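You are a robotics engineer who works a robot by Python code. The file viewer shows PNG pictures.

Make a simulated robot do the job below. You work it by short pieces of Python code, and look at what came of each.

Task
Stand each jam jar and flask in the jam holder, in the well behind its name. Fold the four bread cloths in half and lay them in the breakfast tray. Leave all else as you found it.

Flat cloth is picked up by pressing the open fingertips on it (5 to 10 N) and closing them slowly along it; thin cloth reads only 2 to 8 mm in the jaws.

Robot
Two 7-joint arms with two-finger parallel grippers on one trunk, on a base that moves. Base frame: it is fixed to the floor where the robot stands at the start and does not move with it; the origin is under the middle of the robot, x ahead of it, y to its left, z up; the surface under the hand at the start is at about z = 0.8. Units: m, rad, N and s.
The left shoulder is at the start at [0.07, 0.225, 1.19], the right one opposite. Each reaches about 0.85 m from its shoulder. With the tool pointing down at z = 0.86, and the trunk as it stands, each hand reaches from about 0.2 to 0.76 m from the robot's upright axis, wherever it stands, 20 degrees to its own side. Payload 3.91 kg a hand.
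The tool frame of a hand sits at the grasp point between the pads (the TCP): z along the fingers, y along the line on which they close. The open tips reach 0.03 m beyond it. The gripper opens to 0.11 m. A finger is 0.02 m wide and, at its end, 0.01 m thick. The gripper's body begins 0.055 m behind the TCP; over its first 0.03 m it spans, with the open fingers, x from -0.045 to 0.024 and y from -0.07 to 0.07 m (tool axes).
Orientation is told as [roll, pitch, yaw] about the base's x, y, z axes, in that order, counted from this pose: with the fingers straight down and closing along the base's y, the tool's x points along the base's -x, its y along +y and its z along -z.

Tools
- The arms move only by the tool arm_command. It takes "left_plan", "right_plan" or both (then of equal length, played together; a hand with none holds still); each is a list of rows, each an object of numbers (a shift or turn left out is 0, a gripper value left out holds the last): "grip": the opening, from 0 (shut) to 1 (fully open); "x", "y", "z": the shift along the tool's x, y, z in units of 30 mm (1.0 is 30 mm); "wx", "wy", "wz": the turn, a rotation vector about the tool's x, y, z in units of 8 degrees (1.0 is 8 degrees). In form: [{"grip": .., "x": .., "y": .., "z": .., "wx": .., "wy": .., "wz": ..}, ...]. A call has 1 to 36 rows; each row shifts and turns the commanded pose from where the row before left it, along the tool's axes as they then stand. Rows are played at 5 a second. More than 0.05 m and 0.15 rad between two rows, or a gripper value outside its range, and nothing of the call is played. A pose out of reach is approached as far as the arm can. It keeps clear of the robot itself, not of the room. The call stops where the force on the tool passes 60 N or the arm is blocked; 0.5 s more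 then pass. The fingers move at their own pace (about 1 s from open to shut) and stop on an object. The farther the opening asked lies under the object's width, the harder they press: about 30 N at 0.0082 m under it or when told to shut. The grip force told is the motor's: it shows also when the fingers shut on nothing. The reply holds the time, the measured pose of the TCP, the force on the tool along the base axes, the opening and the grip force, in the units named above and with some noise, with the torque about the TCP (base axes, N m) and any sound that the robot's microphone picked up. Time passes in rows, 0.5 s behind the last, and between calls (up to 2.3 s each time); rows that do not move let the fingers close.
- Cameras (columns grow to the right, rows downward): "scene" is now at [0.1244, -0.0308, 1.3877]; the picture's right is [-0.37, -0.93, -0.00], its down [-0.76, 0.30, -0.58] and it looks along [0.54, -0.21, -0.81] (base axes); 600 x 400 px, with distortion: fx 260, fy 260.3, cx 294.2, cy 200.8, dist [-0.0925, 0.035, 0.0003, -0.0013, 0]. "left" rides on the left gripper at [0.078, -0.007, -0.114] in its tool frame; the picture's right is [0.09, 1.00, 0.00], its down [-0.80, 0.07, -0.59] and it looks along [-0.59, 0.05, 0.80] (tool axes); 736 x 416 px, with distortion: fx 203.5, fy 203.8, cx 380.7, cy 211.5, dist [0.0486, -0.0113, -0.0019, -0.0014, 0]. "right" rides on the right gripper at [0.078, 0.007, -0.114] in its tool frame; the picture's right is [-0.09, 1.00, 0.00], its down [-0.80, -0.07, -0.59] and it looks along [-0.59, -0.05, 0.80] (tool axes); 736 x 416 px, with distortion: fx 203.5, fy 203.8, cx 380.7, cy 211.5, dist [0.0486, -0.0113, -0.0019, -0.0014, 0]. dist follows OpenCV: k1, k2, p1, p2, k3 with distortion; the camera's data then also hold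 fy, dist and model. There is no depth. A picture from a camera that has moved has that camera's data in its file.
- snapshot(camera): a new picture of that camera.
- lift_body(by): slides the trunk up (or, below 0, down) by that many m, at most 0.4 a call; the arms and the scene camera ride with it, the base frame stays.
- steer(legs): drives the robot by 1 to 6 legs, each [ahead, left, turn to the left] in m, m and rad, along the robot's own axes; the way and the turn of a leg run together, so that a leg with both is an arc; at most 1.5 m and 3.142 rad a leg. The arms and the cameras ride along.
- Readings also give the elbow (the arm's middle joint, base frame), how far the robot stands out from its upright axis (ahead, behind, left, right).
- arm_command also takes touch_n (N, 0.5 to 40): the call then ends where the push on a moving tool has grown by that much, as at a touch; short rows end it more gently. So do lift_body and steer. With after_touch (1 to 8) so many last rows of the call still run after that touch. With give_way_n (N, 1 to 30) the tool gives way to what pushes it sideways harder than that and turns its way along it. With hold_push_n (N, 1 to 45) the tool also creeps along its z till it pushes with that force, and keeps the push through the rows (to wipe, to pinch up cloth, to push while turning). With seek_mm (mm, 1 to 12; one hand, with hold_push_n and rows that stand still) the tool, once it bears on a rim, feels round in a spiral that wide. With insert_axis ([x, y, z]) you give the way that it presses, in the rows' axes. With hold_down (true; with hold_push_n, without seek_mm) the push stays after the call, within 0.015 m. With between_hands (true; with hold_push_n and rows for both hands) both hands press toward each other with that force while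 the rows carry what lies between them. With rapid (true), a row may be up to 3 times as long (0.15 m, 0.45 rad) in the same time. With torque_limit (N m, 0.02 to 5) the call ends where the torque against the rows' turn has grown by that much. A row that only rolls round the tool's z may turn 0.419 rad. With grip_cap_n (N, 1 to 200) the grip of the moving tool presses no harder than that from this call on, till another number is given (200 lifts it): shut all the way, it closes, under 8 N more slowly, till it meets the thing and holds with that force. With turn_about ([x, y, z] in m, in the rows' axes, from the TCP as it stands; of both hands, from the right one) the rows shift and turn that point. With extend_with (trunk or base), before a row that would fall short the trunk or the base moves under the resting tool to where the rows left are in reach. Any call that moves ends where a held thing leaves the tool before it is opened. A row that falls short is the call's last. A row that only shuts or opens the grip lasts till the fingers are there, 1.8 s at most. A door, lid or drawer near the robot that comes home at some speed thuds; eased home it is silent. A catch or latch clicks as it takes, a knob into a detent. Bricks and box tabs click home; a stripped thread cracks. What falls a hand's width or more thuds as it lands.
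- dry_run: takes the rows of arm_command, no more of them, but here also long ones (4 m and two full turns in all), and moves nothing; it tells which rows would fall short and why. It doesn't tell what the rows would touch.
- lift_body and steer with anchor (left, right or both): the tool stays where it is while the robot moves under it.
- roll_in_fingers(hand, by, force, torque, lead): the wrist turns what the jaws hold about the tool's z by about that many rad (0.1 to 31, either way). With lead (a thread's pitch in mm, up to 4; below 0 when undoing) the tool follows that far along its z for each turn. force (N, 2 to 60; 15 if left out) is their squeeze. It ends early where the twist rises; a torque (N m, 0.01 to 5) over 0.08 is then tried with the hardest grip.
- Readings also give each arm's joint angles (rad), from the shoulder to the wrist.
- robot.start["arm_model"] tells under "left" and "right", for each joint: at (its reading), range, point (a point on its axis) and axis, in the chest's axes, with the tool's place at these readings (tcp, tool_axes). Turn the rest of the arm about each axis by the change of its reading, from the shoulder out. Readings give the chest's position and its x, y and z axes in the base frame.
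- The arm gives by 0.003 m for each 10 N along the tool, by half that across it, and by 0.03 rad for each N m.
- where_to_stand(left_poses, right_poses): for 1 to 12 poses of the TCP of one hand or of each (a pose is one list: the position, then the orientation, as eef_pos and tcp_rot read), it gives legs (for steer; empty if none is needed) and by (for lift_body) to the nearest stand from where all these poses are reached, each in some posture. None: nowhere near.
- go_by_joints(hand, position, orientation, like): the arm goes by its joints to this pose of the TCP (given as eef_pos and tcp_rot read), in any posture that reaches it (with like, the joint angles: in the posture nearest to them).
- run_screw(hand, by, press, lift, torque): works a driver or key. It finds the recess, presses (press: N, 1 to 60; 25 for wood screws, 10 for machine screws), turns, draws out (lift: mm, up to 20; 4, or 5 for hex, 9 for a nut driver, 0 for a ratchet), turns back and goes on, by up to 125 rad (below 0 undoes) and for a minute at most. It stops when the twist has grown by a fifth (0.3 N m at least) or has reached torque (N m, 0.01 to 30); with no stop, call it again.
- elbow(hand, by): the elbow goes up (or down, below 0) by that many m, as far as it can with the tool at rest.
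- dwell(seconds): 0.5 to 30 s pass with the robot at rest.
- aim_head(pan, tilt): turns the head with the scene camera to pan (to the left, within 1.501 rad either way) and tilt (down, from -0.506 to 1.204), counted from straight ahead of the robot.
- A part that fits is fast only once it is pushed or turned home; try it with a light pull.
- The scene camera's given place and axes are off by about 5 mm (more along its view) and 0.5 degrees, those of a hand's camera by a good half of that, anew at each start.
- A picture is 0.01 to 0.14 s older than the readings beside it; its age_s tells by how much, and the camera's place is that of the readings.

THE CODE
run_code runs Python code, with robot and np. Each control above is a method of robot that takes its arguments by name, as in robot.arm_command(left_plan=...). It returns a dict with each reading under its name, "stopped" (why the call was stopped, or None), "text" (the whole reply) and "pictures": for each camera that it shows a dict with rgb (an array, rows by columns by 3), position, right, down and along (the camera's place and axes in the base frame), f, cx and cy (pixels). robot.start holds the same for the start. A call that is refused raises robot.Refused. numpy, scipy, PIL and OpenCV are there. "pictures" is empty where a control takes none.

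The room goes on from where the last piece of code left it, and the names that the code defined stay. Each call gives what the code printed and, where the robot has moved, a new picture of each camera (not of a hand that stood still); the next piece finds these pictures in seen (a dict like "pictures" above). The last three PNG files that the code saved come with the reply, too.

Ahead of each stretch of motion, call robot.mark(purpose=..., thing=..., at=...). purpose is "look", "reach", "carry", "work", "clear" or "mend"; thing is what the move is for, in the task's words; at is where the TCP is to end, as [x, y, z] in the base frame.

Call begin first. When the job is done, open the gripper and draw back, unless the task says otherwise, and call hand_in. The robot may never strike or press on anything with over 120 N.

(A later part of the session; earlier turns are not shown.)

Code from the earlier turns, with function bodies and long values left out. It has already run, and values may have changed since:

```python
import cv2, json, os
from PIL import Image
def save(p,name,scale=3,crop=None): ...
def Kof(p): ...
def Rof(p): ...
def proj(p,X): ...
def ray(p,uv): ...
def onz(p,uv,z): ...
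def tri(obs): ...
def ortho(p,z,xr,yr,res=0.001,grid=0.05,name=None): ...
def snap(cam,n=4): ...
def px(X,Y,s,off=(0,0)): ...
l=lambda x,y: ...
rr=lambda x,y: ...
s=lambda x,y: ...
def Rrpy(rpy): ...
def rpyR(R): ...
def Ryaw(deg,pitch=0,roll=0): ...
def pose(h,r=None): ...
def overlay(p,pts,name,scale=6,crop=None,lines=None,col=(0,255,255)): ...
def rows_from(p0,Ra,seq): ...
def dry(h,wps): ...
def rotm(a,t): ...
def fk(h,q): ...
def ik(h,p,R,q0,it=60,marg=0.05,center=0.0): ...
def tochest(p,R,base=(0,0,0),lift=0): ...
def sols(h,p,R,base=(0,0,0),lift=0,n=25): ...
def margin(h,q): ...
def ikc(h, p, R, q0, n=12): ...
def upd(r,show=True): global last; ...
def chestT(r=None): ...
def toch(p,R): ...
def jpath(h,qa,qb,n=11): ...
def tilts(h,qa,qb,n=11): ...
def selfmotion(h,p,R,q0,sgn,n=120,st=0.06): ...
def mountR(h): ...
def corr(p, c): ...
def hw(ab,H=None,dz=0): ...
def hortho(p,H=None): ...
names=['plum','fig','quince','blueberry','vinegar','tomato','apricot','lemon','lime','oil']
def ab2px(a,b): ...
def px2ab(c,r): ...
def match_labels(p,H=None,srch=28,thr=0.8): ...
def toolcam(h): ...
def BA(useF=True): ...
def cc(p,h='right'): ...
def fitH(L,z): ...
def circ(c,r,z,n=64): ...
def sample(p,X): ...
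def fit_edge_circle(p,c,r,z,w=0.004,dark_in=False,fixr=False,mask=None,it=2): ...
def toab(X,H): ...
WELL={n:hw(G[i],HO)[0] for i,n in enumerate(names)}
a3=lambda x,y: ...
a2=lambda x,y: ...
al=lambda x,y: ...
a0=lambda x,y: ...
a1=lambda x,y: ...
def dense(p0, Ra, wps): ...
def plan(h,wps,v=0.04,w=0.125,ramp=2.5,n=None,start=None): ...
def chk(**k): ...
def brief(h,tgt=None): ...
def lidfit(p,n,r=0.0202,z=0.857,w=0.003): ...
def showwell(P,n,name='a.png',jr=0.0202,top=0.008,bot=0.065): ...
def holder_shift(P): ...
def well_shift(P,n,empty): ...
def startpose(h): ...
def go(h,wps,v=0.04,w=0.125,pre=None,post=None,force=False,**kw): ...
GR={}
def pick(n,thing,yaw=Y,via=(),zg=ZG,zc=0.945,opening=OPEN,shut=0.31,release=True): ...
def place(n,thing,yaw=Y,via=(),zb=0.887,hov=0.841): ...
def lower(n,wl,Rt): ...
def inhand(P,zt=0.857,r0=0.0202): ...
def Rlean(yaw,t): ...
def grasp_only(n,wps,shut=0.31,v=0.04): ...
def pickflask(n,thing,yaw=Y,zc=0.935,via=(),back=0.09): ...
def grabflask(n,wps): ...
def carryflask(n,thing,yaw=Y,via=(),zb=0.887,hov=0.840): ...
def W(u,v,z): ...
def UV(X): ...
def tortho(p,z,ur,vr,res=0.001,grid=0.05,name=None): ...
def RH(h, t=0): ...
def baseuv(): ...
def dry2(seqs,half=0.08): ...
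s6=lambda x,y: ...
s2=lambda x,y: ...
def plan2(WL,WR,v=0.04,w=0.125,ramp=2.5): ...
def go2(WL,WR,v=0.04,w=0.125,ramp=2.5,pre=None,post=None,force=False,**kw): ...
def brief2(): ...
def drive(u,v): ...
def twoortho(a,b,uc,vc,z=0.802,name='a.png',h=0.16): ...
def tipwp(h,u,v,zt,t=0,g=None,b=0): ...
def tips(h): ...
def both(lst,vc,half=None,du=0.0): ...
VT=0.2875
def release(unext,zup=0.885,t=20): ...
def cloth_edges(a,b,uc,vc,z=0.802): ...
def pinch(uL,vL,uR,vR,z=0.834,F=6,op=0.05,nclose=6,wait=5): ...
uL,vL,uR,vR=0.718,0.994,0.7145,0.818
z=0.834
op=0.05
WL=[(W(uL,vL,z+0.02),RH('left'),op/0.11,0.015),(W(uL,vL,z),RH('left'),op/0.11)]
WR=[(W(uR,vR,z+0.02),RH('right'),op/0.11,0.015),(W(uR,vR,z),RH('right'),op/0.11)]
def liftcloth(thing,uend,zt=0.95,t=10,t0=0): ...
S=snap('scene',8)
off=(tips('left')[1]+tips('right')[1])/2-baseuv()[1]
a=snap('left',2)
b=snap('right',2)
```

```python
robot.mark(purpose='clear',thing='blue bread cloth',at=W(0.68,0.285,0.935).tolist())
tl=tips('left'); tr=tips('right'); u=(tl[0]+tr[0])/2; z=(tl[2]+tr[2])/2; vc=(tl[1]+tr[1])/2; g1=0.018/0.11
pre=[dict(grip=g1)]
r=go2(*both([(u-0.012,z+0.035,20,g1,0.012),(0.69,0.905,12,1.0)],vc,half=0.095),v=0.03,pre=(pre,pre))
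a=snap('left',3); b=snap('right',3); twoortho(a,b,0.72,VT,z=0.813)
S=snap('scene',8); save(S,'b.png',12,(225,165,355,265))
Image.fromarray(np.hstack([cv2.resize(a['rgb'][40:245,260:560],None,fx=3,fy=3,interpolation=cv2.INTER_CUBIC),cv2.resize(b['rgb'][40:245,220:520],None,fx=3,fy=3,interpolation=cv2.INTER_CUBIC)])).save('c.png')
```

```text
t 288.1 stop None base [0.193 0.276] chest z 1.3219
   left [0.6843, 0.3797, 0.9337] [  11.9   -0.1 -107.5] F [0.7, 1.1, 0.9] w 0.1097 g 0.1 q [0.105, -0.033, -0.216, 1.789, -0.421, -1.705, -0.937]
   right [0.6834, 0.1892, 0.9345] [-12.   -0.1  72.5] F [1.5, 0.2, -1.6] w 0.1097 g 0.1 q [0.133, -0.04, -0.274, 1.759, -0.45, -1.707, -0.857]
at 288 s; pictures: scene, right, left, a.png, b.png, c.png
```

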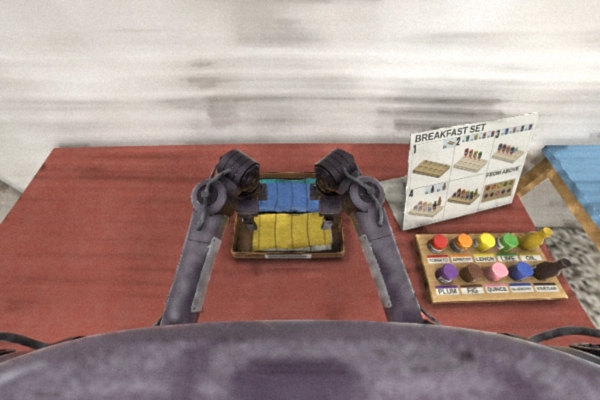

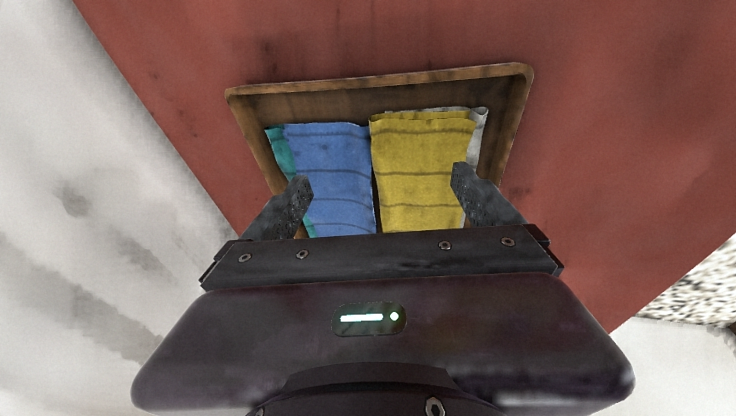

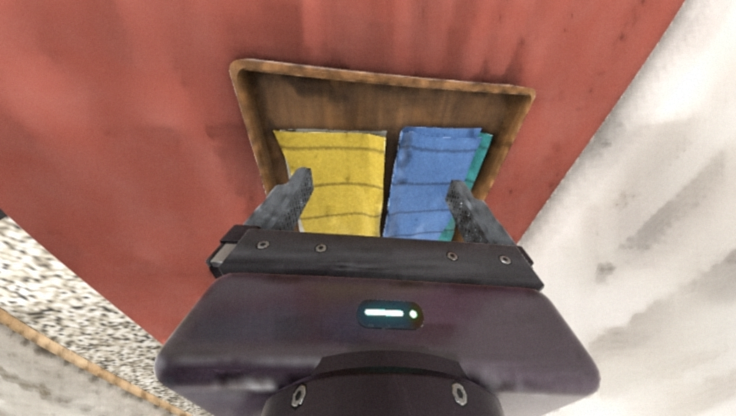

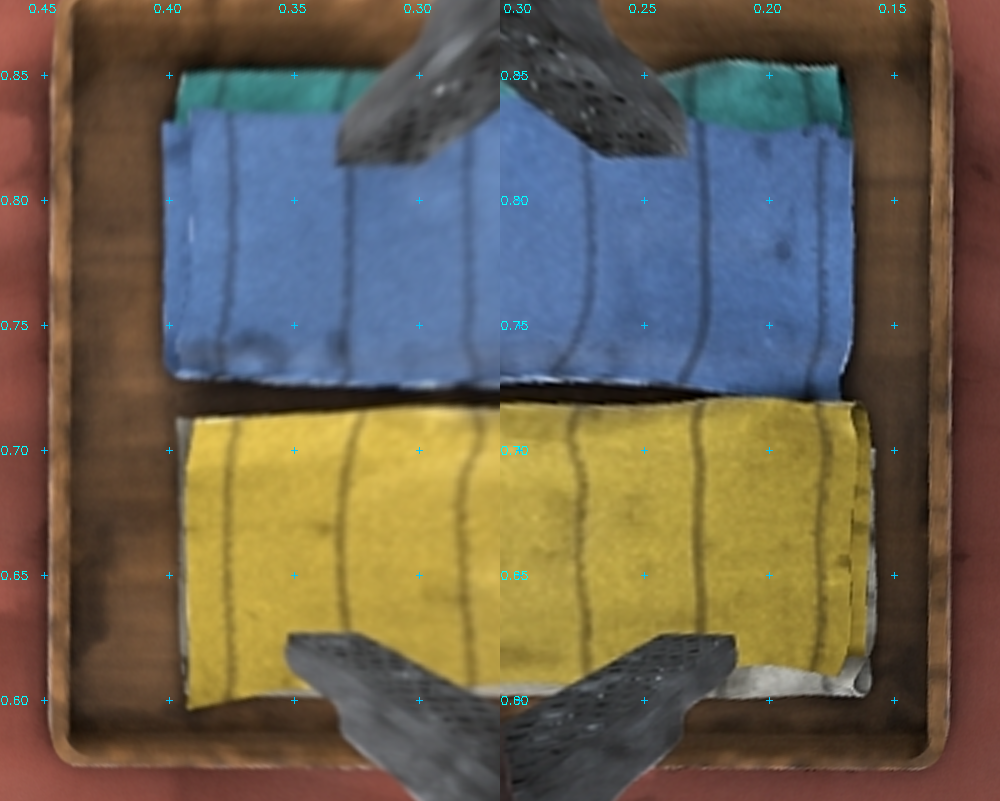

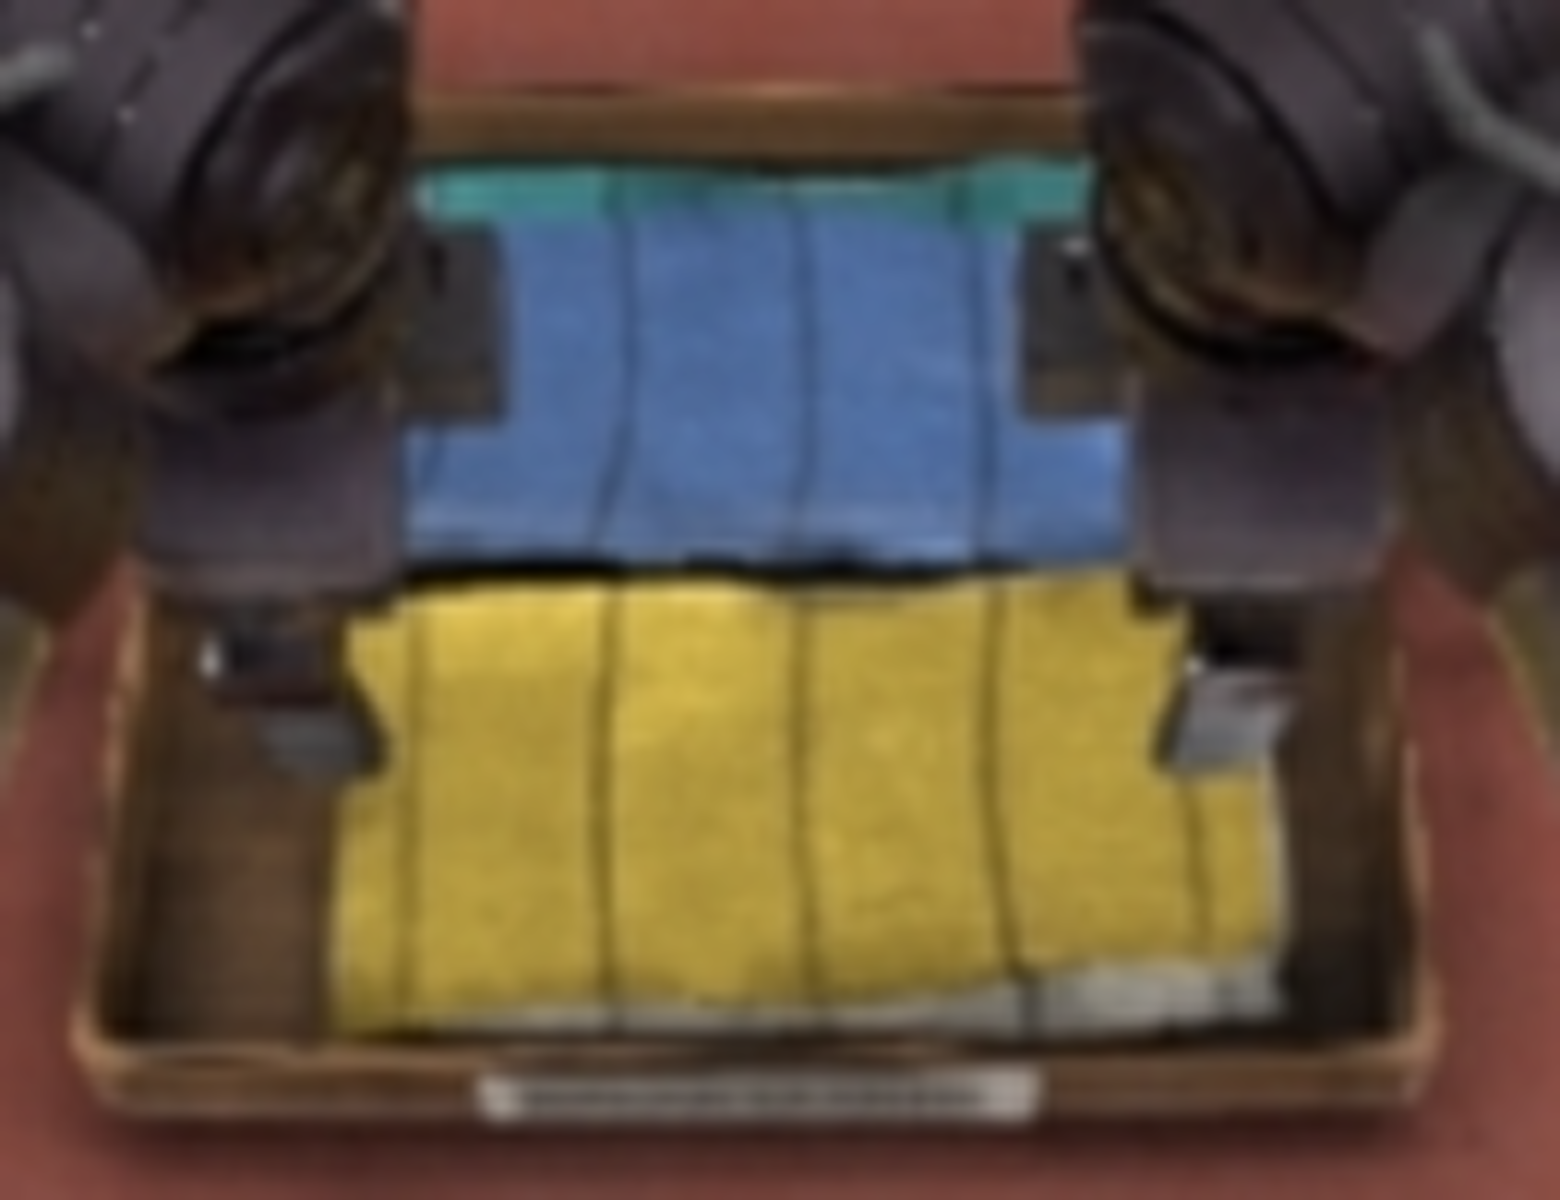

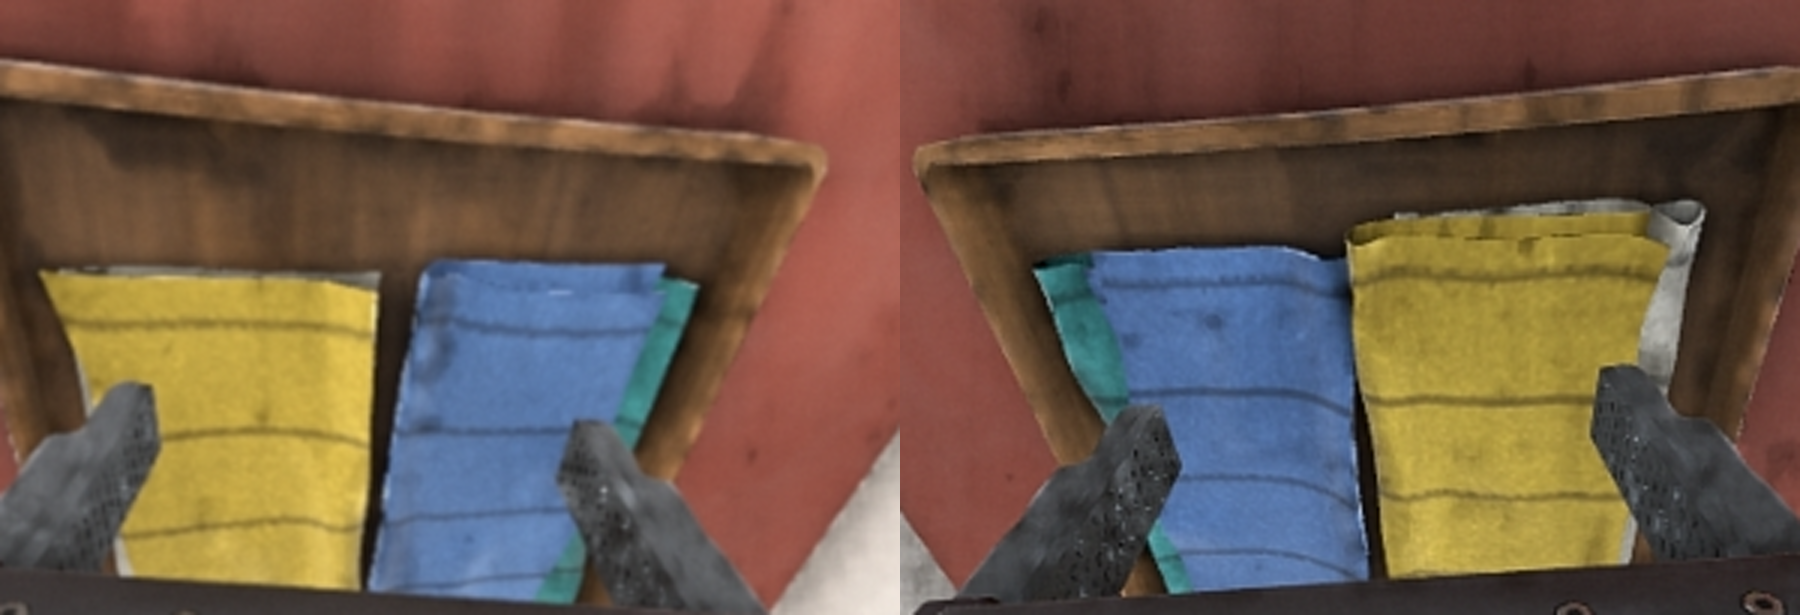

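```python
robot.mark(purpose='clear',thing='bread cloths and breakfast tray',at=W(0.50,0.276,0.94).tolist())
r=go2(*both([(0.505,0.915,12,1.0)],0.276,half=0.2),v=0.035)
SF=snap('scene',8)
pts=[circ(WELL[n],0.0202 if n not in('oil','vinegar') else 0.012,0.8705 if n not in('oil','vinegar') else 0.9185) for n in names]
tray=np.array([W(u,v,0.834) for u,v in ((0.58,0.128),(0.58,0.447),(0.867,0.447),(0.867,0.128),(0.58,0.128))])
sign=np.array([[0.591,-0.688,0.795],[0.622,-0.261,0.795],[0.774,-0.273,1.058]])
overlay(SF,None,'a.png',4.5,(210,100,590,320),pts+[tray,sign])
```

```text
t 290.4 stop None base [0.19  0.276] chest z 1.3213
   left [0.498, 0.4755, 0.9445] [  11.9   -0.1 -107.4] F [0.5, 1.2, 0.9] w 0.1097 g 0.0 q [-0.611, -0.082, 0.052, 2.426, -0.45, -1.607, -1.211]
   right [0.4989, 0.0767, 0.9442] [-12.   -0.1  72.5] F [0.1, 0.5, -0.4] w 0.1097 g 0.1 q [-0.595, -0.077, 0.042, 2.416, -0.494, -1.614, -1.162]
at 290 s; pictures: scene, right, left, a.png
```

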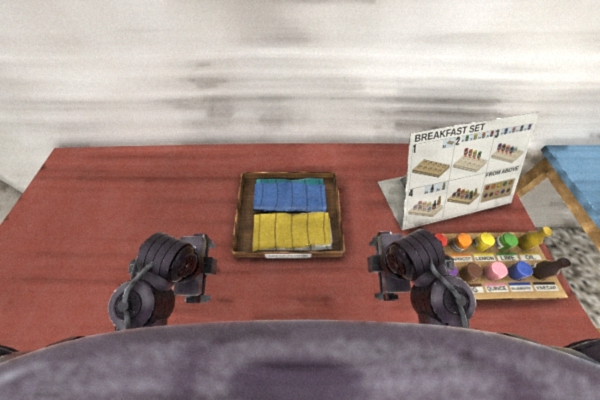

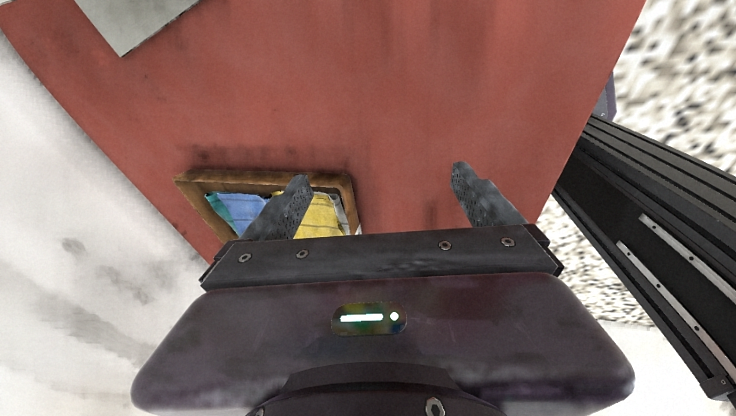

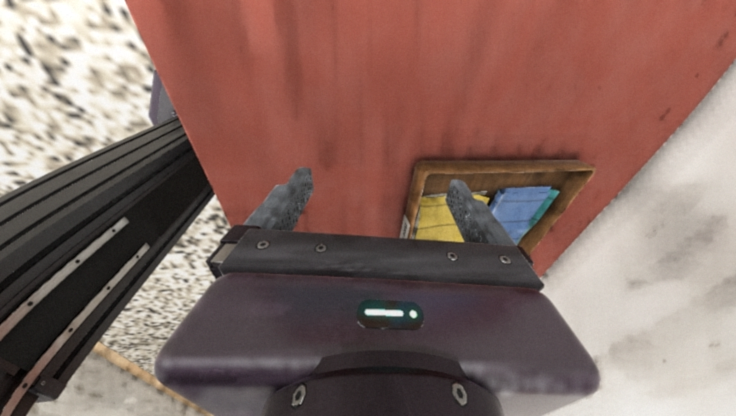

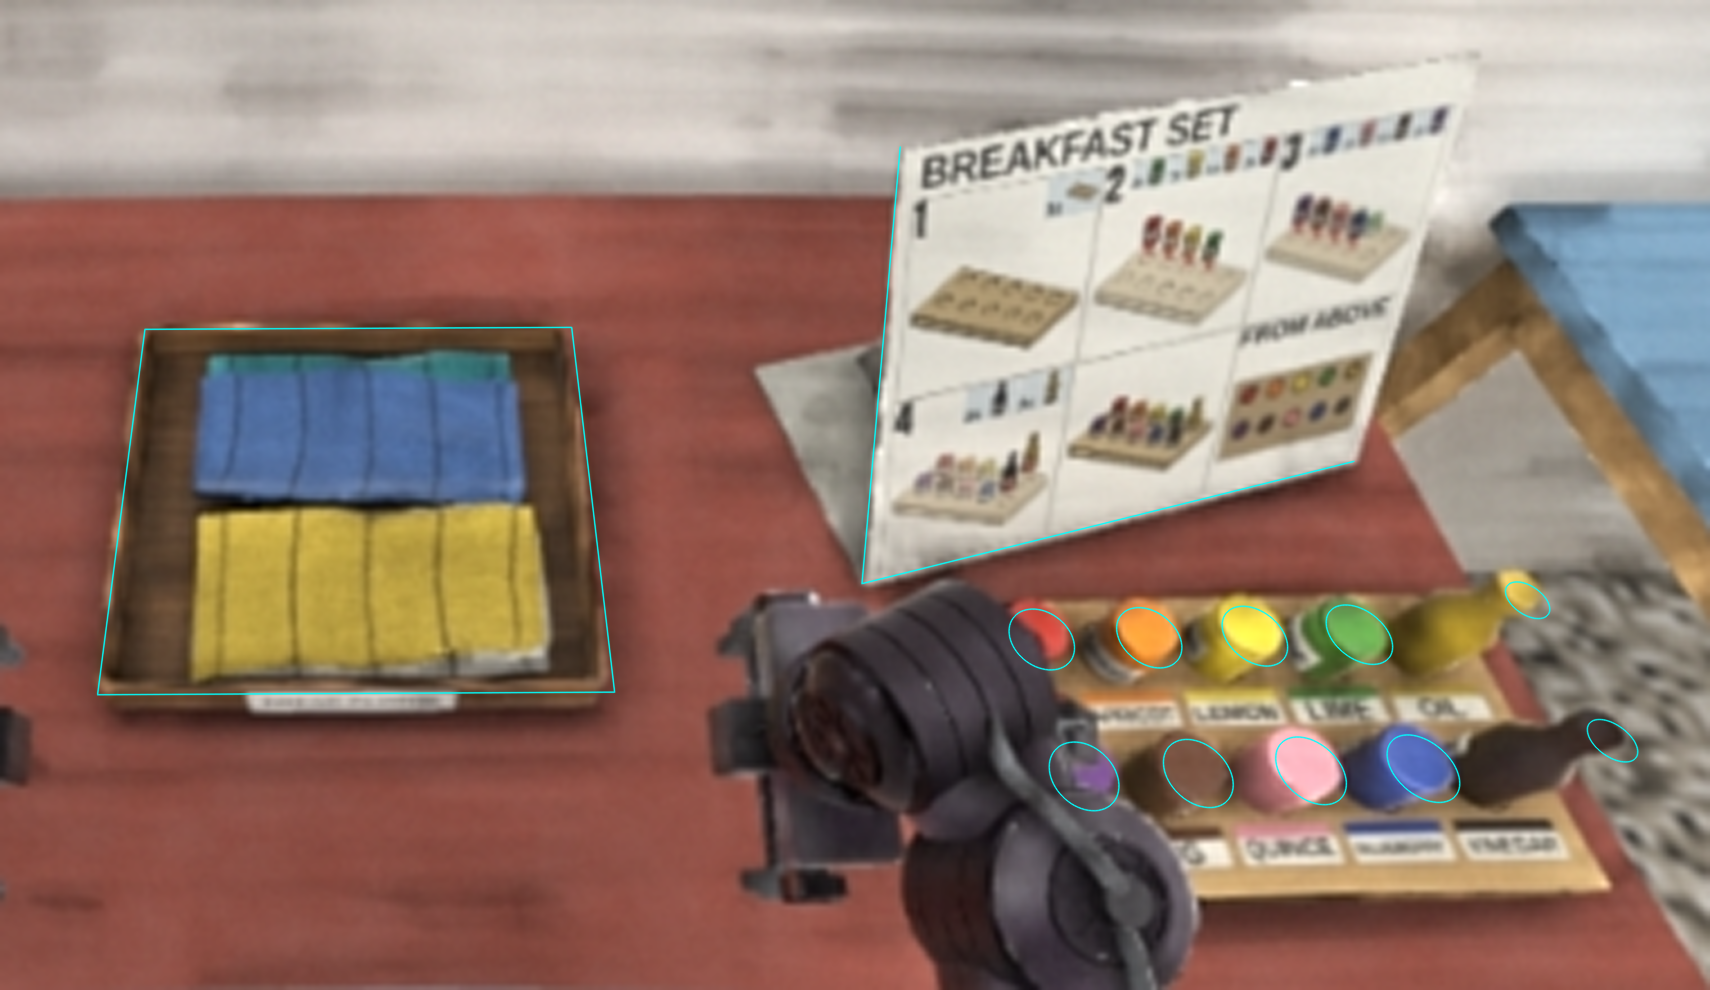

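Request:
hand_in()

```text
Handed in.
```

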